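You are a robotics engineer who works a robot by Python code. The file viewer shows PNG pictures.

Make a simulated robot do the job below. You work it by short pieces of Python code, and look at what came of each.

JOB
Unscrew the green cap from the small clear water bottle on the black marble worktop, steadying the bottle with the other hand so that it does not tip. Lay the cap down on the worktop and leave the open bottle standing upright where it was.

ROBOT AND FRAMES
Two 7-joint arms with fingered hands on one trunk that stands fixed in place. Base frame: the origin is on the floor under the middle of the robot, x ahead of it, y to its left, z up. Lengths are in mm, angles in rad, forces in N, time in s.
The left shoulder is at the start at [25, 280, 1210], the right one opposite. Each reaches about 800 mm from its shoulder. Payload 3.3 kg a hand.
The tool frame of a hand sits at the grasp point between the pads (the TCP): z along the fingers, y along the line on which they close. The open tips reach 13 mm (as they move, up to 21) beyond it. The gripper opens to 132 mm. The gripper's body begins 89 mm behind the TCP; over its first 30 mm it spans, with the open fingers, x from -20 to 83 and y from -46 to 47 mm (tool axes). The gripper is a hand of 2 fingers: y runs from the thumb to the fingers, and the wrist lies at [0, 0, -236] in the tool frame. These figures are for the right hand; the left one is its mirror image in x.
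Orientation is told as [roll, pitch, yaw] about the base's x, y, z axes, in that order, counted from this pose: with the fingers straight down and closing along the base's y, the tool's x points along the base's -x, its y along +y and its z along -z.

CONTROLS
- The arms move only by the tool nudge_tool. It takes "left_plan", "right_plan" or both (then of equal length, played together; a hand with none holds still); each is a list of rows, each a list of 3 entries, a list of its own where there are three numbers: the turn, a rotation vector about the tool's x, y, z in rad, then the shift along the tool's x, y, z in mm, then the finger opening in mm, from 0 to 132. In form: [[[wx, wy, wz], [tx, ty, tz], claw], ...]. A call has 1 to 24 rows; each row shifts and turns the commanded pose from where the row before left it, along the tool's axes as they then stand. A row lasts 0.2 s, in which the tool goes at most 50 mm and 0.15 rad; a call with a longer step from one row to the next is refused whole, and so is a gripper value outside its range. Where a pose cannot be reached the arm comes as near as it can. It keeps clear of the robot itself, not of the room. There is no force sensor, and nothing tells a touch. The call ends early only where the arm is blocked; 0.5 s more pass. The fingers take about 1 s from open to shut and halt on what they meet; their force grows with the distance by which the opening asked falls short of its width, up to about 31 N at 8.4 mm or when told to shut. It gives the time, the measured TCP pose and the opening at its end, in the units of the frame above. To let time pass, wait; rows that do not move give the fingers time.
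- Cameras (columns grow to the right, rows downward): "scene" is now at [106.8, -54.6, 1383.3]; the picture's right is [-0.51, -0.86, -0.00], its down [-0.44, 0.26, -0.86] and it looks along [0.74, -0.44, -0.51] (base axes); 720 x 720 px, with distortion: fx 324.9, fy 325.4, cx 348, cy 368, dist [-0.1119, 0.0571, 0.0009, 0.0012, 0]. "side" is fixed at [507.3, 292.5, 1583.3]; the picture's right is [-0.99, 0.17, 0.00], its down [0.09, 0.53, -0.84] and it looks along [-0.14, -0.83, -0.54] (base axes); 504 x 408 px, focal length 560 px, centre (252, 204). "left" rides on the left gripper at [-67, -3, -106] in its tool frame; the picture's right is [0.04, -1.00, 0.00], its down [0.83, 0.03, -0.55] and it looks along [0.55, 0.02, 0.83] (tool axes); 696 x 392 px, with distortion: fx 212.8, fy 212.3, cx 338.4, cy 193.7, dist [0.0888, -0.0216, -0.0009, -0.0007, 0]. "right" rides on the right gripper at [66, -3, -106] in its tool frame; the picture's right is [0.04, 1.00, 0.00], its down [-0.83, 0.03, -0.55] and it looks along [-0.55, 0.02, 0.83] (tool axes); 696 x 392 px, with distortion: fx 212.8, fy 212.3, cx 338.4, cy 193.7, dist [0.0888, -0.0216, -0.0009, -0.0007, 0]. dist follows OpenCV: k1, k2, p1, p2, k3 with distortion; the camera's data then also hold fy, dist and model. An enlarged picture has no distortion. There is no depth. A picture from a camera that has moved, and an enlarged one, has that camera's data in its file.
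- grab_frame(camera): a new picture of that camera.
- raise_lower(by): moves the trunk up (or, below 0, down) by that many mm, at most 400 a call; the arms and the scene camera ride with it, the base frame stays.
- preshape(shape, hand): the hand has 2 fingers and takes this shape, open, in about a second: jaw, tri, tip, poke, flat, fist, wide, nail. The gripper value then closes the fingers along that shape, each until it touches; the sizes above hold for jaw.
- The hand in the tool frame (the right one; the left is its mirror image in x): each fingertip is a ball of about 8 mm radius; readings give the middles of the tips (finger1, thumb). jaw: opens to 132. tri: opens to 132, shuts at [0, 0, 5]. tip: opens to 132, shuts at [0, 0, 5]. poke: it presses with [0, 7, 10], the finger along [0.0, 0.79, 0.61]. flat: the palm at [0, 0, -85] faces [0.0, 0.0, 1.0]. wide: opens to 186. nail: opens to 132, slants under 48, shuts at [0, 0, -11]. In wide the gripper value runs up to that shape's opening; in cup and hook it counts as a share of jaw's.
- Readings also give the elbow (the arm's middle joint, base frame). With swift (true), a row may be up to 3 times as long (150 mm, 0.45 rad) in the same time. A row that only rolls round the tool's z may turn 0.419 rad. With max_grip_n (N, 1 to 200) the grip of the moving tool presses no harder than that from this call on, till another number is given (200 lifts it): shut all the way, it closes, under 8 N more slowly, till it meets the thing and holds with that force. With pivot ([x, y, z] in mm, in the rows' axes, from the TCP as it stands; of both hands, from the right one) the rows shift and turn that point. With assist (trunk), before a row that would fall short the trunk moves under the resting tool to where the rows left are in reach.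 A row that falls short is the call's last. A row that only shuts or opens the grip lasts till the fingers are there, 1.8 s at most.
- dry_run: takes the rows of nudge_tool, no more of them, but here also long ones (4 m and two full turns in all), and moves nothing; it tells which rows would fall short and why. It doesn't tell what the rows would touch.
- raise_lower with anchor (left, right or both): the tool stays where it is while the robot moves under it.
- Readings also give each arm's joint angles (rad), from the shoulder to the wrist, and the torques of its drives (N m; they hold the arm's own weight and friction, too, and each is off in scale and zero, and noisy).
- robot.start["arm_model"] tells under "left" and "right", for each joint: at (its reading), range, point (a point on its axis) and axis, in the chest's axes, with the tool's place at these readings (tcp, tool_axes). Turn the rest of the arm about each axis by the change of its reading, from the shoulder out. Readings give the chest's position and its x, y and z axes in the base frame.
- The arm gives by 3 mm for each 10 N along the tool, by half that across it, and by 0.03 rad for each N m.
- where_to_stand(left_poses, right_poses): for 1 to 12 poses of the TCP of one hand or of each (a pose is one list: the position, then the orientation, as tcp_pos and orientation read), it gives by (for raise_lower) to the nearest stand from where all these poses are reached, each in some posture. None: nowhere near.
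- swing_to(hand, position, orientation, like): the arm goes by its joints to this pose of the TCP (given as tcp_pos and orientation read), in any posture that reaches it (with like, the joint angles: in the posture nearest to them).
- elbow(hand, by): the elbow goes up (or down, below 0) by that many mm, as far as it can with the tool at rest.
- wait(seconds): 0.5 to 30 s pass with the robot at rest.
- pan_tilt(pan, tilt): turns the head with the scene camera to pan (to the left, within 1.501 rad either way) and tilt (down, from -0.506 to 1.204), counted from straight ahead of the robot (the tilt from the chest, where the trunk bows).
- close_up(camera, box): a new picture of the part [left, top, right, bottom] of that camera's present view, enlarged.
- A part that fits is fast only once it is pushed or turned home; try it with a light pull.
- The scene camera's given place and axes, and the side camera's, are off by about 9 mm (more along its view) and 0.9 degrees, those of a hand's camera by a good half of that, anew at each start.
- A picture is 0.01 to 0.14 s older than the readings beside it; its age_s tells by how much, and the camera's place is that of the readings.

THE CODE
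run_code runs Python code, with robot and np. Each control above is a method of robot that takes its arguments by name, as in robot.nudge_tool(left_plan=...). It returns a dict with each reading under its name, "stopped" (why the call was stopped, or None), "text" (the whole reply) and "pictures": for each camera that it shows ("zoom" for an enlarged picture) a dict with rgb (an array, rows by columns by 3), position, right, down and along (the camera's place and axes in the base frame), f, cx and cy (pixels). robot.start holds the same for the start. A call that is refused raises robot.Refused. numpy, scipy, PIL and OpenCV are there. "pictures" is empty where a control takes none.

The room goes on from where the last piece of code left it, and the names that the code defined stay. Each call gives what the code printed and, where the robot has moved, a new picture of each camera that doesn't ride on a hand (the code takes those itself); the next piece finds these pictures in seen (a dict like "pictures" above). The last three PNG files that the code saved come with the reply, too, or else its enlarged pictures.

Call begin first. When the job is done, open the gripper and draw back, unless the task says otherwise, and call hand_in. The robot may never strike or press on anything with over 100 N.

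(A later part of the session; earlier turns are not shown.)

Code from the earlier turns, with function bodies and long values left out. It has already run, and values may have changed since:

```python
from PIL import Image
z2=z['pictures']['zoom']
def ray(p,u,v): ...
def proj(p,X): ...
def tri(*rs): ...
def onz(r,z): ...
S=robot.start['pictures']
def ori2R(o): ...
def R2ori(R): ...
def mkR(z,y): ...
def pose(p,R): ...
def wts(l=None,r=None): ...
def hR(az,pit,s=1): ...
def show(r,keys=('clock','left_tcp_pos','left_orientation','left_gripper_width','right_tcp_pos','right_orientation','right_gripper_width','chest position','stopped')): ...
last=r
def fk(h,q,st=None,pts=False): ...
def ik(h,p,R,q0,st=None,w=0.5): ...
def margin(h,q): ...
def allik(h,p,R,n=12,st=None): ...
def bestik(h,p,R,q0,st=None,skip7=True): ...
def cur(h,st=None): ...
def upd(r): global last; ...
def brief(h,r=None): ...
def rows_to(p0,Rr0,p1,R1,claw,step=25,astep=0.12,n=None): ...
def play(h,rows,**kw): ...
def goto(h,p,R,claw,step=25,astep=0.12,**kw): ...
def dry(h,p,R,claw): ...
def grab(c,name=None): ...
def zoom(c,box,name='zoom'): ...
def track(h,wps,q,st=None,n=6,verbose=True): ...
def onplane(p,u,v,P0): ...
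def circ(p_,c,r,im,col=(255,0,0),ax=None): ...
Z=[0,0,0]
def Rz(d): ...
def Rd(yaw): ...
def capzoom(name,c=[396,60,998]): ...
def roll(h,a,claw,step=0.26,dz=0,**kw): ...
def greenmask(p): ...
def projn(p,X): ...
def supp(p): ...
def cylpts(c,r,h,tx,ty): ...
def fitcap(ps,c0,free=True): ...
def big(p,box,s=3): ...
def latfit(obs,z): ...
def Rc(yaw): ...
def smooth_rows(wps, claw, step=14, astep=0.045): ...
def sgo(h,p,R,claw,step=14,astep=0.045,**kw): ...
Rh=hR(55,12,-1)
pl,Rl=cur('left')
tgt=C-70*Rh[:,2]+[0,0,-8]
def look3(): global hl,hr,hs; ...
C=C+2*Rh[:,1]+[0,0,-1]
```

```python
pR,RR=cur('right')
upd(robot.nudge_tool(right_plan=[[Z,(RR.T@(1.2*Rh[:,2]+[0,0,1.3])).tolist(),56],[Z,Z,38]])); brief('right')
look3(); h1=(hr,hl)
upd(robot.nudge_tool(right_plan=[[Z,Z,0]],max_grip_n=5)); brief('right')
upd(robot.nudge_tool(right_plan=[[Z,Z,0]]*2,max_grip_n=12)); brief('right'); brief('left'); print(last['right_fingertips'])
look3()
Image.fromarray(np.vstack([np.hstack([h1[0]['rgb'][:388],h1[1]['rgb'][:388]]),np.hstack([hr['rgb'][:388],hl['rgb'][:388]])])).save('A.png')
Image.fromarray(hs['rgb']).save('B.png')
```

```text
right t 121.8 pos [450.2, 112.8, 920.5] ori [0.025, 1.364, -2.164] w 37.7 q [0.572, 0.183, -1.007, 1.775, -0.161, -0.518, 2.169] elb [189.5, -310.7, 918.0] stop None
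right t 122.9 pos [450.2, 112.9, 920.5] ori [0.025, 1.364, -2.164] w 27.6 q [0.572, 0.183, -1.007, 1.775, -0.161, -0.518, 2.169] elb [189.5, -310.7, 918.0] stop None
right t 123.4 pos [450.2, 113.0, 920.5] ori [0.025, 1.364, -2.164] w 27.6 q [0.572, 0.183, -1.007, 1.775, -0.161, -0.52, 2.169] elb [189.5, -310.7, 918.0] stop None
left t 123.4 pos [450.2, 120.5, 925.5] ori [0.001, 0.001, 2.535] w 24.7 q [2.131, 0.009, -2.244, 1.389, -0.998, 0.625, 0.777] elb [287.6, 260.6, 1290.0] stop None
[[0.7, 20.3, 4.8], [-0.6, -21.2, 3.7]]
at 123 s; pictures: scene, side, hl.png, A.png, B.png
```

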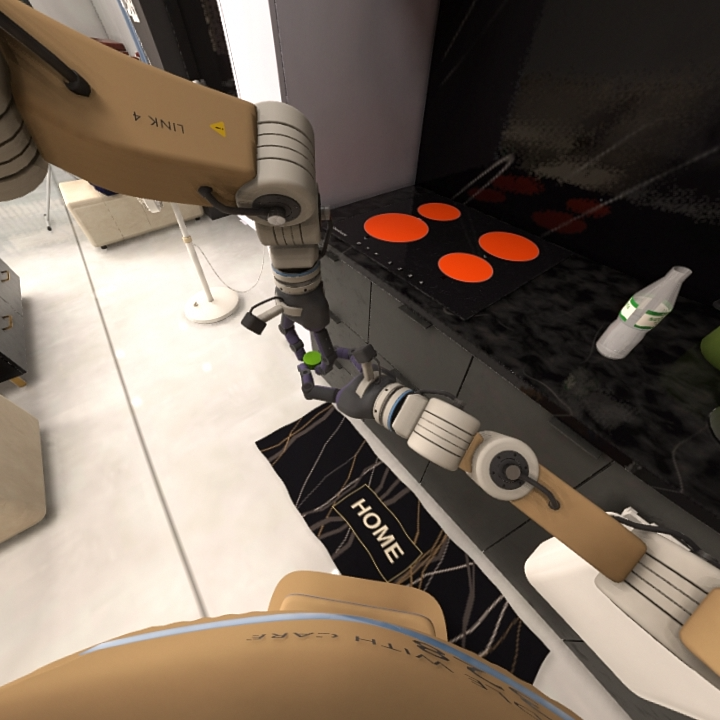

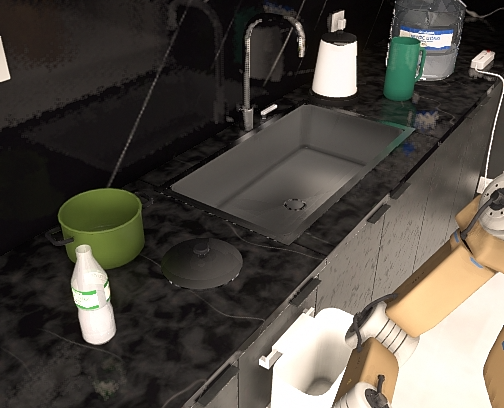

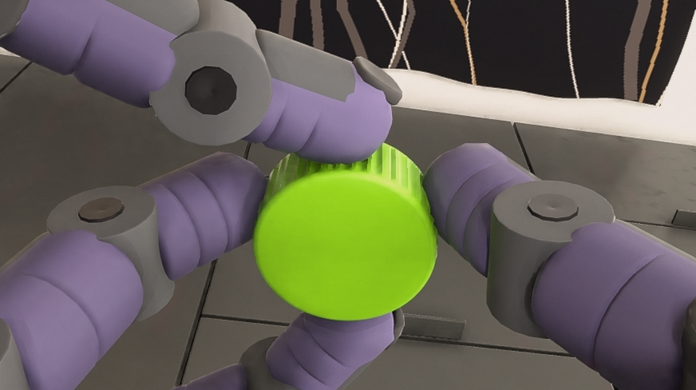

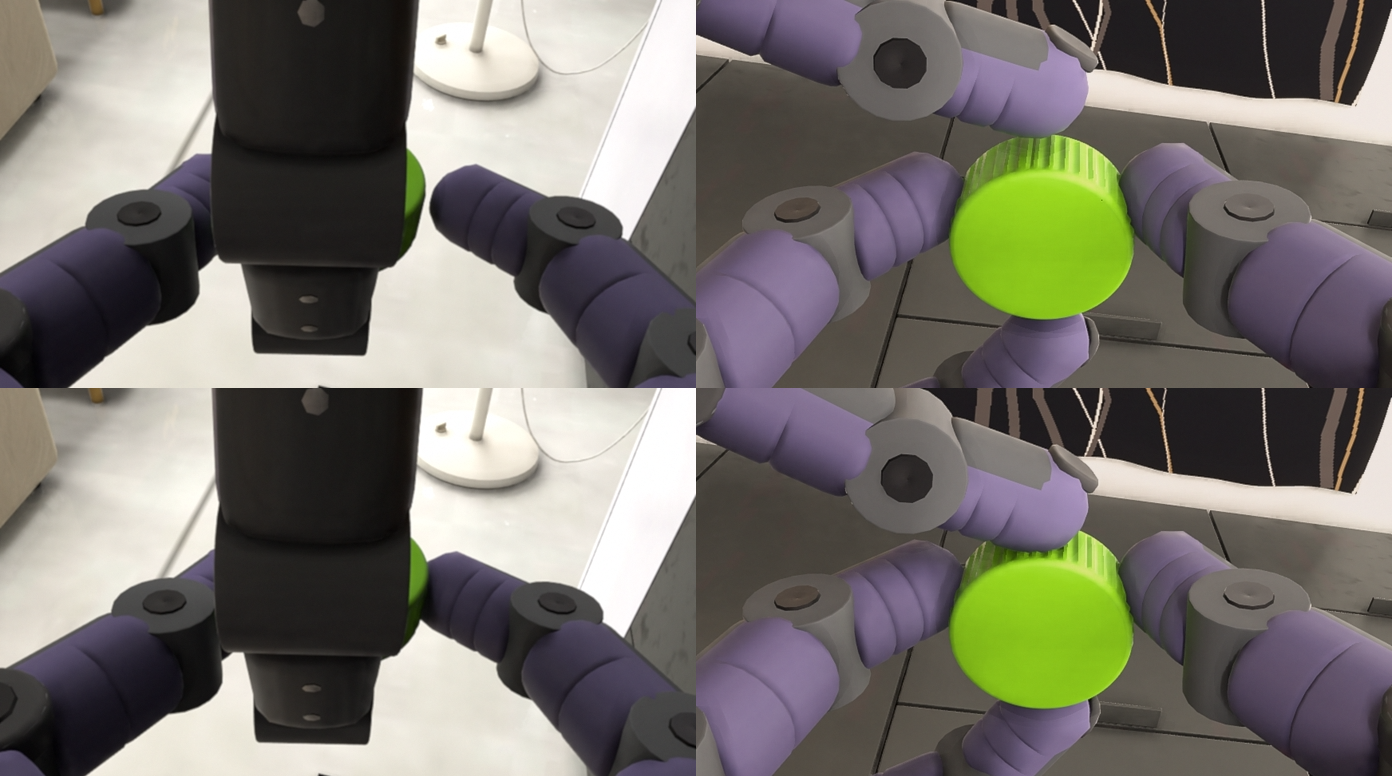

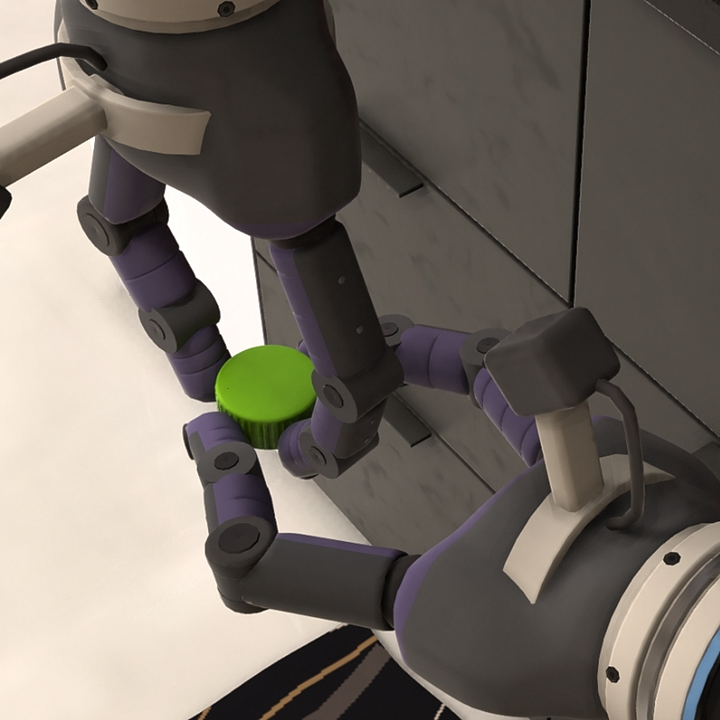

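```python
upd(robot.nudge_tool(left_plan=[[Z,Z,w] for w in (22,26,30,35,42)])); brief('left'); brief('right')
look3()
```

```text
left t 125.4 pos [450.2, 120.7, 925.4] ori [-0.001, 0.001, 2.535] w 39.6 q [2.131, 0.01, -2.244, 1.389, -0.998, 0.625, 0.777] elb [287.6, 260.6, 1290.0] stop None
right t 125.4 pos [450.2, 112.8, 920.5] ori [0.025, 1.364, -2.164] w 27.5 q [0.572, 0.183, -1.007, 1.775, -0.161, -0.518, 2.169] elb [189.5, -310.7, 918.0] stop None
at 125 s; pictures: scene, side, hs.png, hr.png, hl.png
```

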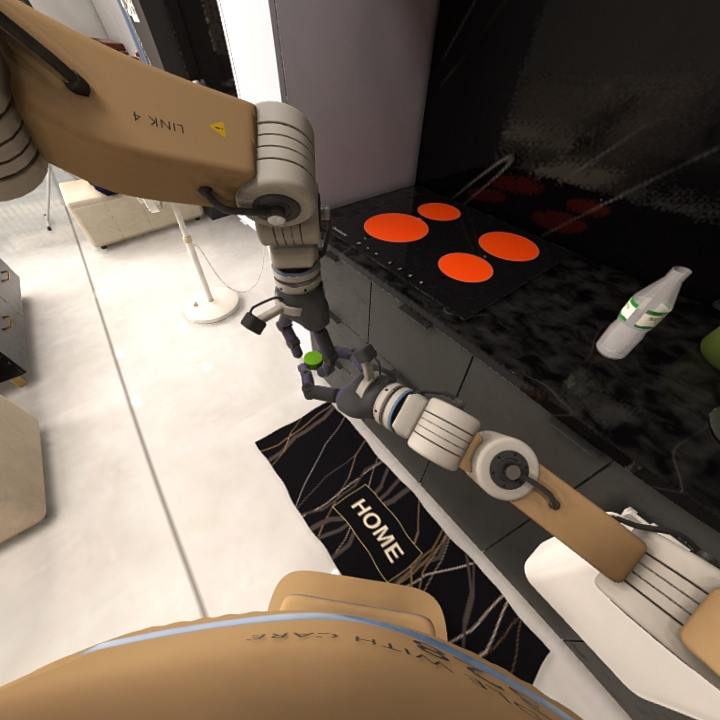

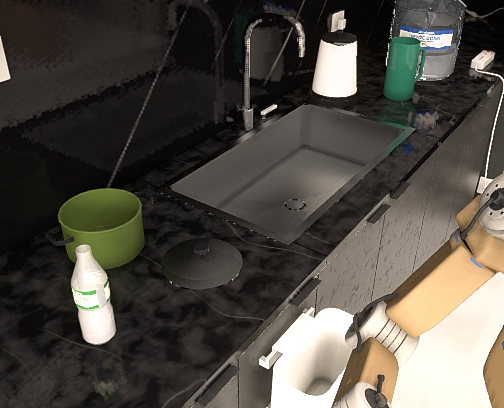

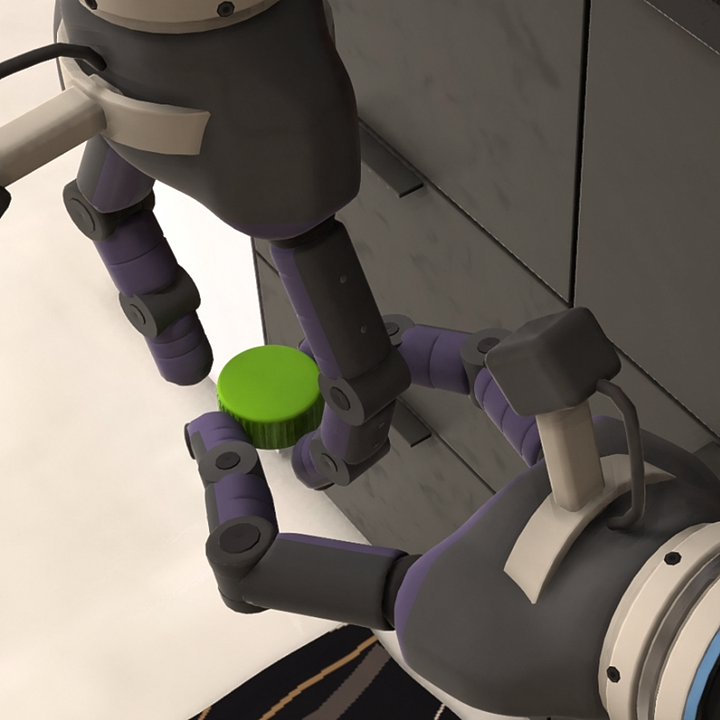

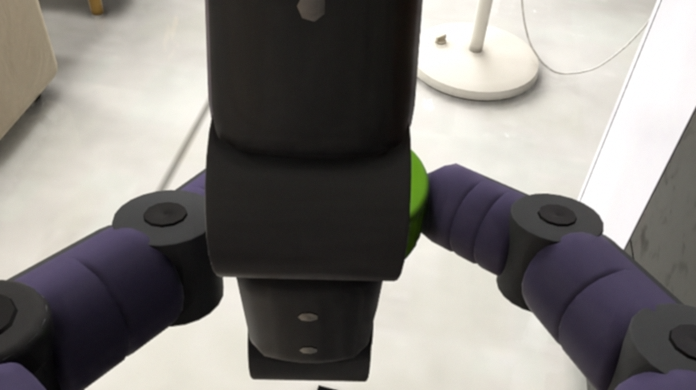

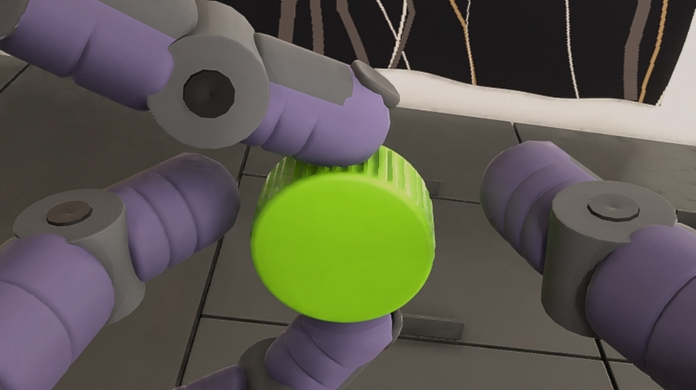

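```python
hd=np.array([np.cos(np.radians(55)),np.sin(np.radians(55)),0])
pl,Rl=cur('left')
goto('left',pl+[0,0,28]-1.0*hd,Rl,42,step=5)
goto('left',pl+[0,0,50]+50*hd,Rl,42,step=12)
goto('left',[380,290,1060],Rd(np.radians(90)),42,step=30)
brief('right'); hr2=zoom('right',[223,125,443,249],'hr')
Pc=np.array([600,-345,816.]); Rp=hR(-15,24,-1)
q=track('right',[cur('right'),([500,-150,915],hR(18,15,-1)),(Pc+[-15,5,70],Rp),(Pc+[0,0,12],Rp)],np.array(last['right_joint angles']),n=3)
```

```text
left t 127.0 pos [448.9, 120.6, 951.7] ori [-0.001, 0.001, 2.535] w 39.6 q [2.189, 0.005, -2.229, 1.375, -1.035, 0.686, 0.756] elb [280.2, 261.0, 1307.4] stop None
left t 128.5 pos [479.6, 160.8, 977.1] ori [0.001, 0.001, 2.535] w 39.6 q [2.197, 0.031, -2.302, 1.213, -1.107, 0.787, 0.539] elb [281.6, 267.1, 1308.7] stop None
left t 131.4 pos [379.8, 290.8, 1059.1] ori [0.003, 0.004, 1.567] w 39.6 q [2.604, 0.506, -2.309, 1.787, -1.253, 0.782, -0.492] elb [187.9, 404.0, 1372.2] stop None
right t 131.4 pos [450.7, 113.3, 920.9] ori [0.026, 1.361, -2.163] w 27.1 q [0.572, 0.183, -1.007, 1.773, -0.162, -0.518, 2.171] elb [189.5, -310.7, 918.0] stop None
[467.  26. 919.] [ 0.451  0.342 -0.937  1.962 -0.008 -0.637  2.121] e 0.0 m 0.55 [ 158. -353.  909.]
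[484. -62. 917.] [ 0.34   0.457 -0.858  2.082  0.168 -0.722  2.048] e 0.0 m 0.43 [ 127. -386.  908.]
[ 500. -150.  915.] [ 0.254  0.54  -0.767  2.138  0.333 -0.779  1.987] e 0.0 m 0.38 [ 105. -409.  912.]
[ 528. -213.  905.] [ 0.27   0.536 -0.7    2.073  0.421 -0.867  1.984] e 0.0 m 0.44 [ 110. -410.  913.]
[ 557. -277.  896.] [ 0.325  0.52  -0.646  1.959  0.496 -0.949  1.982] e 0.0 m 0.55 [ 125. -406.  917.]
[ 585. -340.  886.] [ 0.416  0.494 -0.606  1.788  0.552 -1.015  1.988] e 0.0 m 0.72 [ 148. -400.  924.]
[ 590. -342.  867.] [ 0.404  0.478 -0.604  1.72   0.524 -0.946  2.021] e 0.0 m 0.79 [ 146. -396.  921.]
[ 595. -343.  847.] [ 0.398  0.461 -0.605  1.645  0.502 -0.877  2.052] e 0.0 m 0.86 [ 145. -392.  918.]
[ 600. -345.  828.] [ 0.397  0.442 -0.608  1.565  0.484 -0.808  2.081] e 0.0 m 0.84 [ 146. -387.  916.]
at 131 s; pictures: scene, side, hr.png
```

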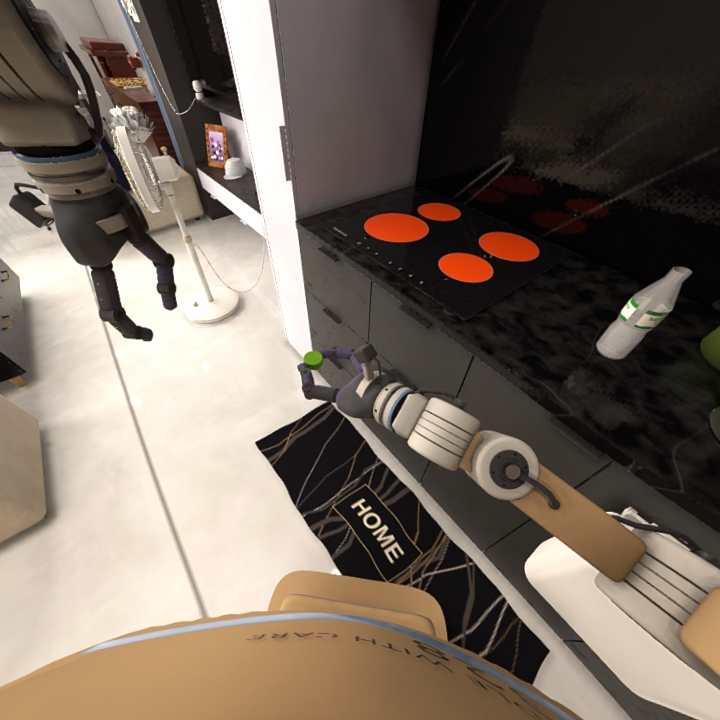

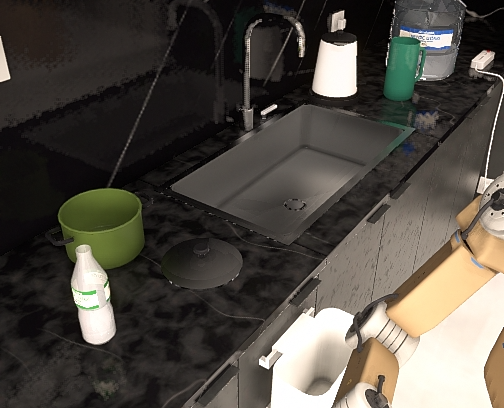

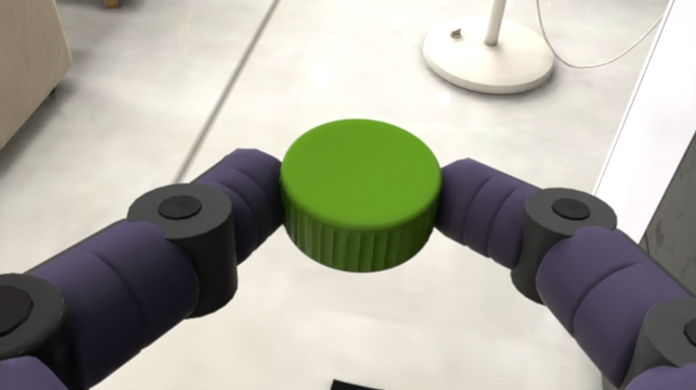

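```python
Pc=np.array([560,-400,816.]); Rp=hR(-20,24,-1)
play('right',smooth_rows([cur('right'),(np.array([500,-150,915.]),hR(18,15,-1)),(Pc+[-15,5,75],Rp)],0,step=24,astep=0.09)); brief('right')
upd(robot.pan_tilt(pan=-0.539,tilt=0.65))
sgo('right',Pc+[0,0,32],Rp,0,step=10)
sb=[105,315,215,405]
d0=zoom('side',sb,'d0'); dr0=zoom('right',[198,90,478,270],'dr0'); print(last['right_joint torques'])
```

```text
right t 136.8 pos [544.2, -396.9, 889.5] ori [-0.005, 1.151, 2.788] w 27.1 q [0.298, 0.62, -0.565, 1.941, 0.675, -1.068, 1.965] elb [111.7, -438.0, 929.5] stop None
right t 140.0 pos [561.3, -399.2, 847.9] ori [-0.003, 1.153, 2.791] w 27.1 q [0.284, 0.559, -0.543, 1.772, 0.578, -0.918, 2.044] elb [112.3, -424.5, 918.9] stop None
[8.94, 3.78, 3.71, 4.04, 0.44, 0.77, 0.07]
at 140 s; pictures: scene, side, d0.png, dr0.png
```

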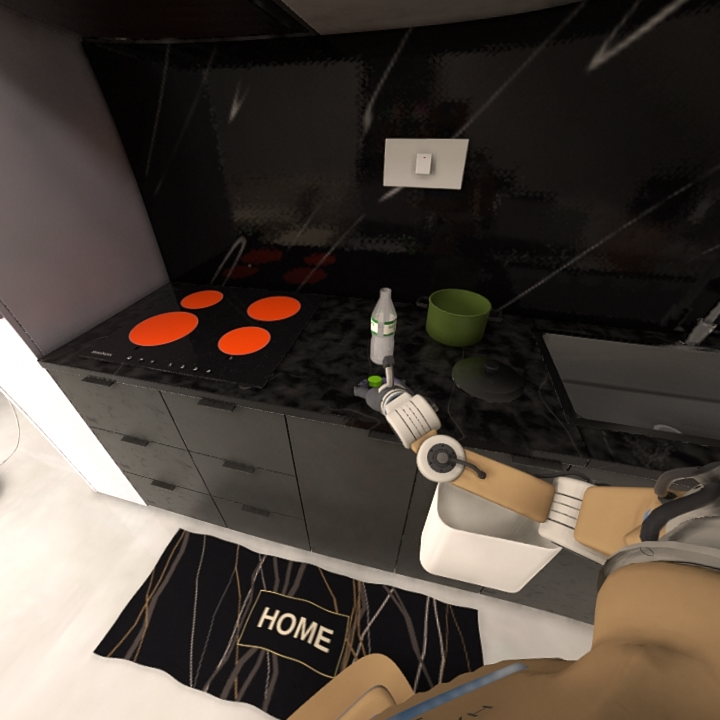

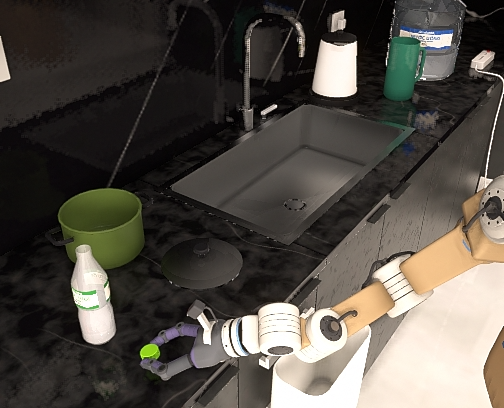

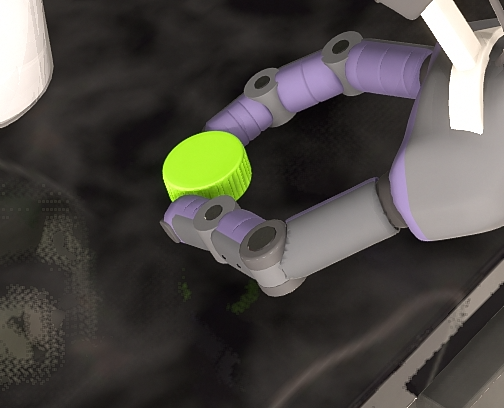

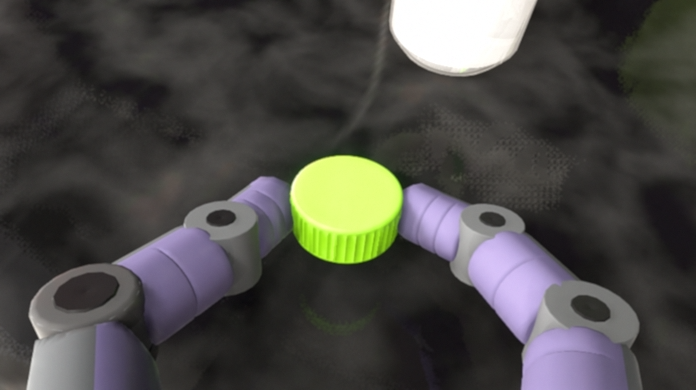

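```python
goto('right',Pc+[0,0,19],Rp,0,step=4); t0=last['right_joint torques']; print(t0)
for i in range(8):
    R=cur('right')[1]
    upd(robot.nudge_tool(right_plan=[[Z,(R.T@np.array([0,0,-1.5])).tolist(),0]]))
    tq=last['right_joint torques']; print(last['right_tcp_pos'],last['right_gripper_width'],tq)
    if tq[5]<t0[5]-0.22: break
d1=zoom('side',sb,'d1'); dr1=zoom('right',[198,90,478,270],'dr1')
```

```text
right t 141.0 pos [559.6, -400.2, 835.7] ori [-0.003, 1.153, 2.791] w 27.1 q [0.278, 0.564, -0.565, 1.738, 0.579, -0.881, 2.075] elb [110.8, -423.0, 919.7] stop None
[8.15, 3.78, 3.35, 4.05, 0.65, 0.77, 0.04]
[558.8, -399.7, 833.4] 27.1 [8.75, 4.19, 3.46, 4.14, 0.71, 0.6, 0.01]
[560.1, -399.2, 832.0] 27.1 [7.83, 3.8, 3.41, 4.01, 0.67, 0.73, 0.01]
[560.0, -399.2, 830.7] 27.1 [8.41, 3.74, 3.35, 3.95, 0.61, 0.75, 0.04]
[561.4, -400.6, 829.3] 27.2 [6.91, 3.6, 2.29, 2.46, 0.29, -0.01, -0.06]
at 143 s; pictures: scene, side, d1.png, dr1.png
```

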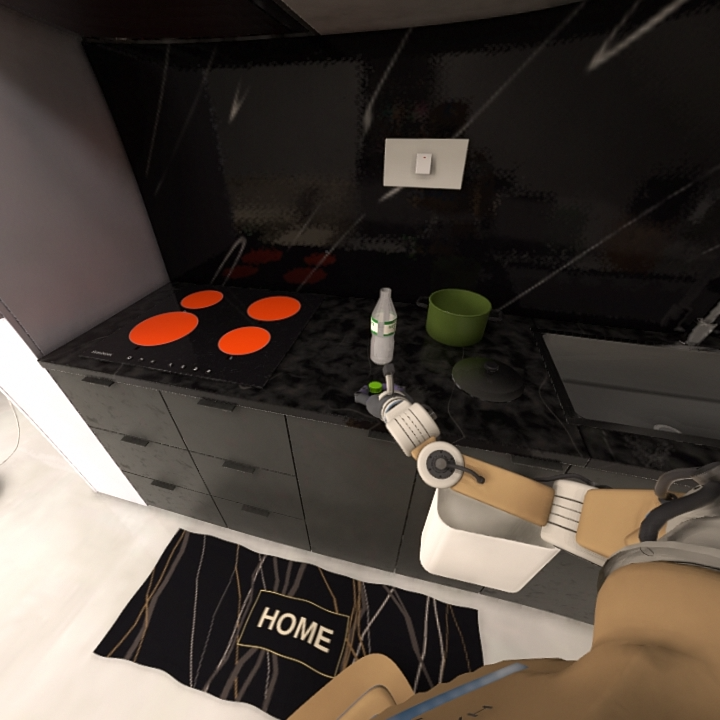

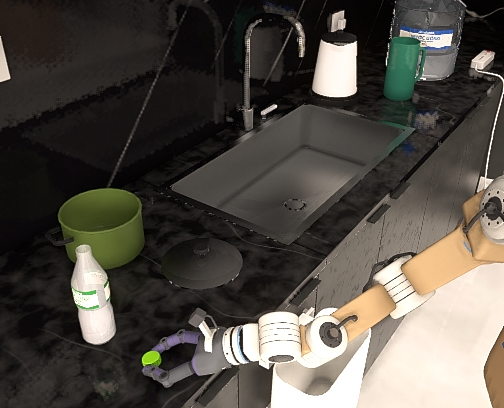

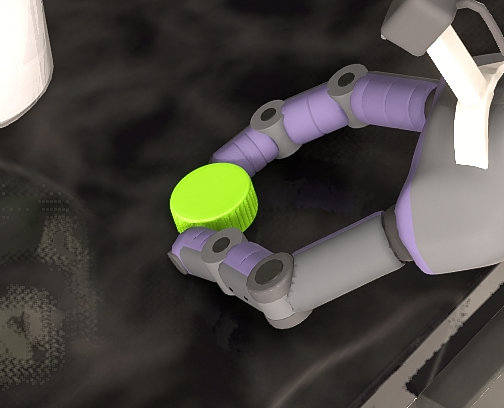

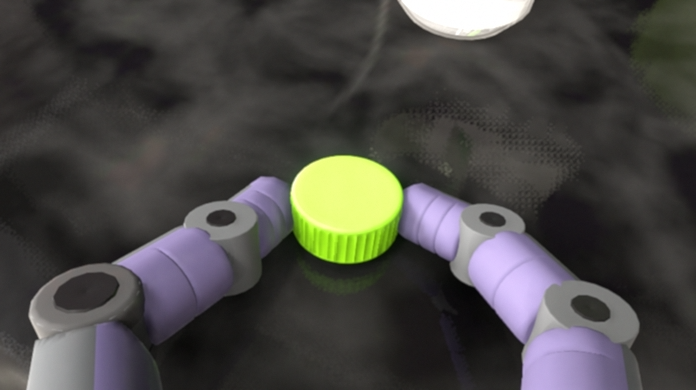

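```python
R=cur('right')[1]
upd(robot.nudge_tool(right_plan=[[Z,(R.T@np.array([0,0,0.6])).tolist(),0]]+[[Z,Z,w] for w in (24,28,32,37,44,54)])); brief('right')
dr2=zoom('right',[198,90,478,270],'dr2')
p,R=cur('right')
goto('right',p+[0,0,30]-10*R[:,2],R,54,step=8)
goto('right',[490,-330,900],R,54,step=20)
d2=zoom('side',[50,235,230,395],'d2'); rr6=grab('right')
```

```text
right t 145.8 pos [560.9, -400.7, 829.2] ori [-0.007, 1.153, 2.785] w 56.6 q [0.272, 0.559, -0.565, 1.724, 0.579, -0.864, 2.079] elb [109.6, -424.7, 916.7] stop None
right t 147.1 pos [551.1, -396.3, 864.1] ori [-0.005, 1.153, 2.792] w 54.1 q [0.278, 0.583, -0.553, 1.854, 0.628, -0.979, 2.0] elb [110.3, -429.4, 921.5] stop None
right t 148.7 pos [491.3, -330.2, 900.3] ori [-0.003, 1.147, 2.784] w 54.0 q [0.267, 0.234, -0.648, 2.145, 1.475, -0.948, 0.967] elb [115.3, -330.9, 885.5] stop None
at 149 s; pictures: scene, side, dr2.png, d2.png, right.png
```

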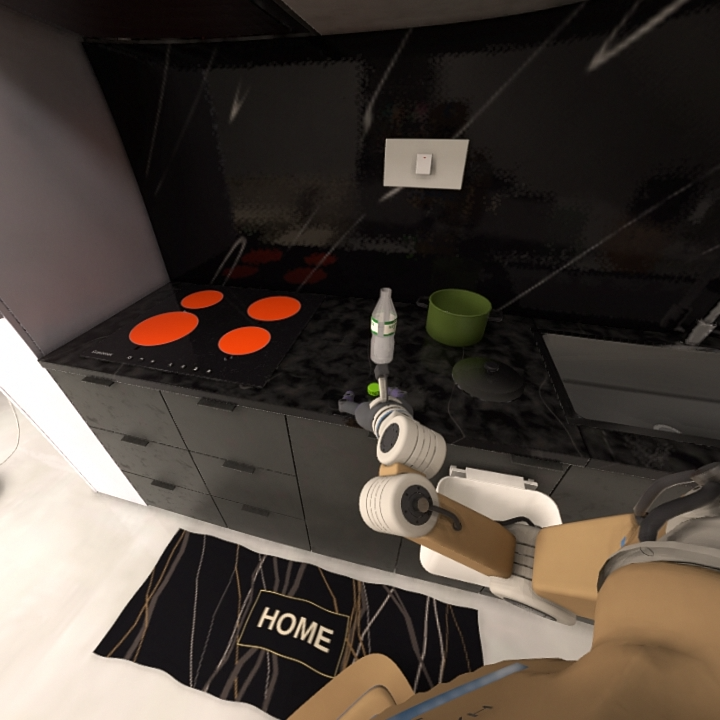

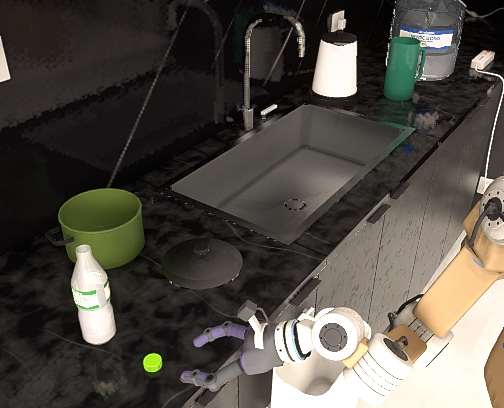

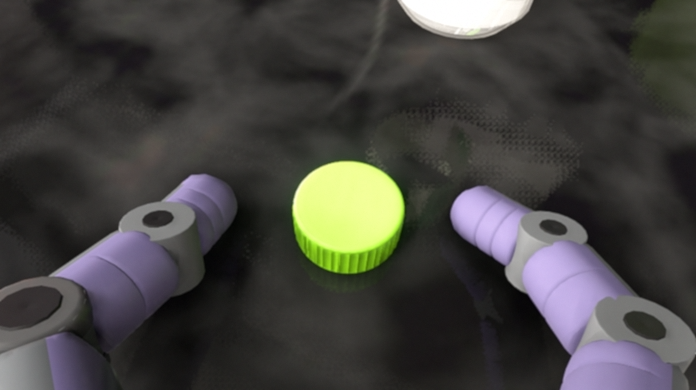

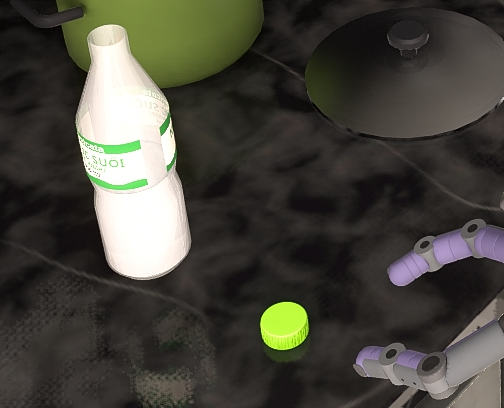

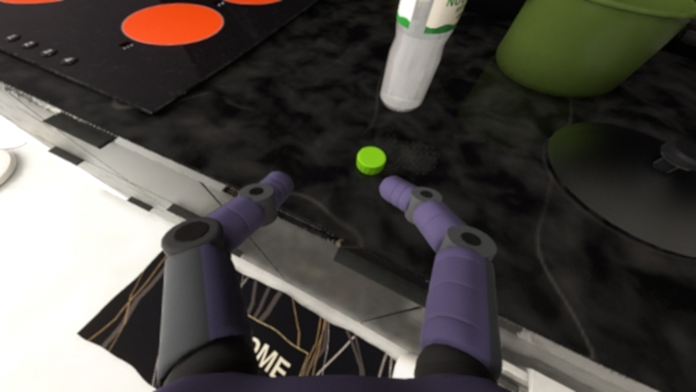

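```python
goto('right',[470,-110,915],hR(22,10,-1),54,step=25,astep=0.1)
upd(robot.nudge_tool(left_plan=[[Z,Z,132]],right_plan=[[Z,Z,132]]))
upd(robot.wait(seconds=2)); brief('left'); brief('right')
zf1=zoom('side',[35,230,155,350],'tmp')
sdn=robot.grab_frame(camera='side')['pictures']['side']
Image.fromarray(np.vstack([np.hstack([S['side']['rgb'],sdn['rgb']]),np.hstack([z2['rgb'],zf1['rgb']])])).save('A.png')
zf2=zoom('scene',[310,270,450,410],'B')
```

```text
right t 150.9 pos [470.2, -110.6, 914.9] ori [0.018, 1.397, -2.743] w 54.0 q [0.166, 0.456, -0.86, 2.161, 0.485, -0.635, 1.773] elb [82.0, -389.4, 892.0] stop None
left t 154.0 pos [378.6, 289.4, 1059.4] ori [0.003, 0.002, 1.567] w 130.9 q [2.602, 0.504, -2.309, 1.785, -1.251, 0.782, -0.492] elb [182.5, 404.7, 1372.9] stop None
right t 154.0 pos [470.2, -111.0, 915.0] ori [0.017, 1.399, -2.742] w 131.2 q [0.166, 0.459, -0.86, 2.161, 0.482, -0.632, 1.778] elb [81.0, -389.7, 892.3] stop None
at 154 s; pictures: scene, side, tmp.png, A.png, B.png
```

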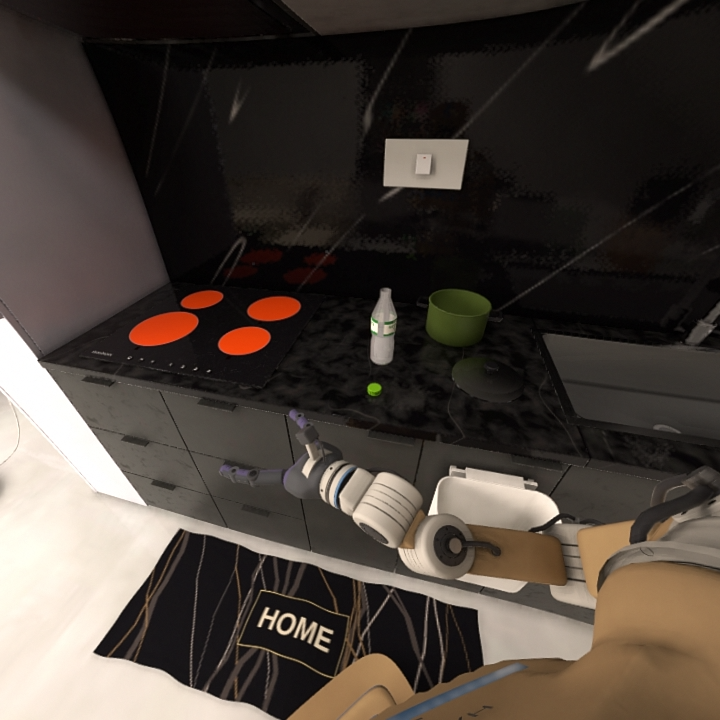

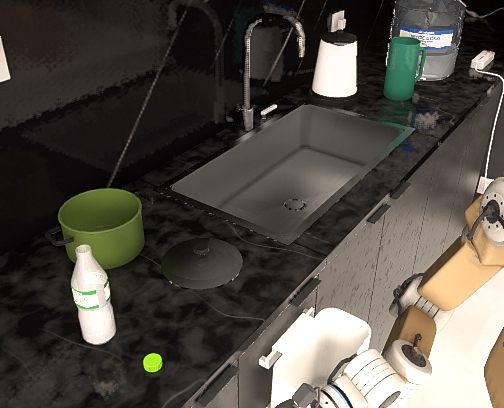

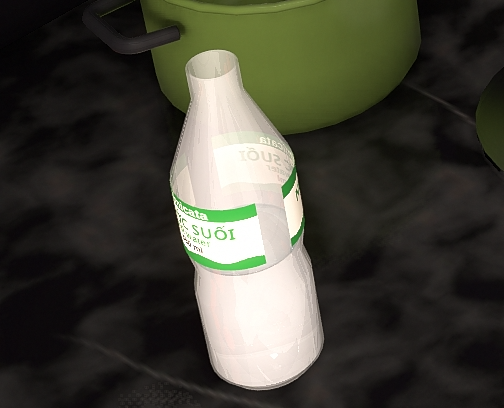

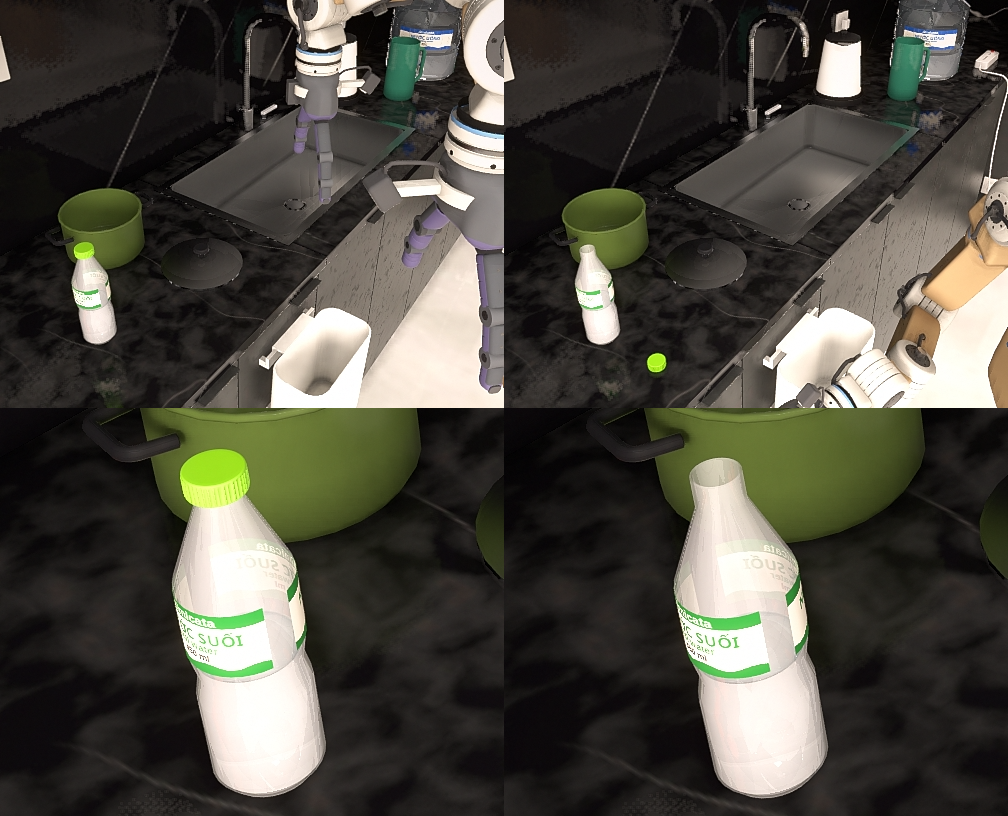

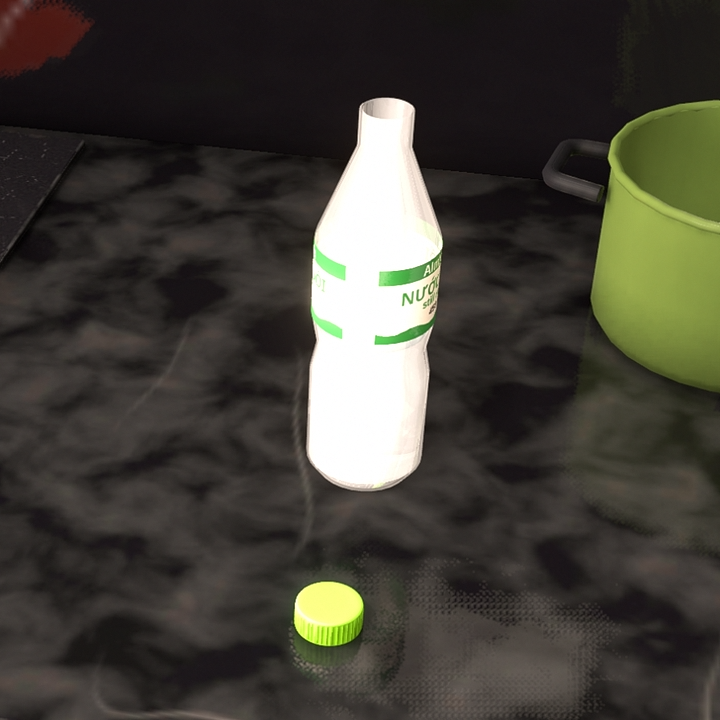

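Request:
hand_in()

```text
Handed in.
```

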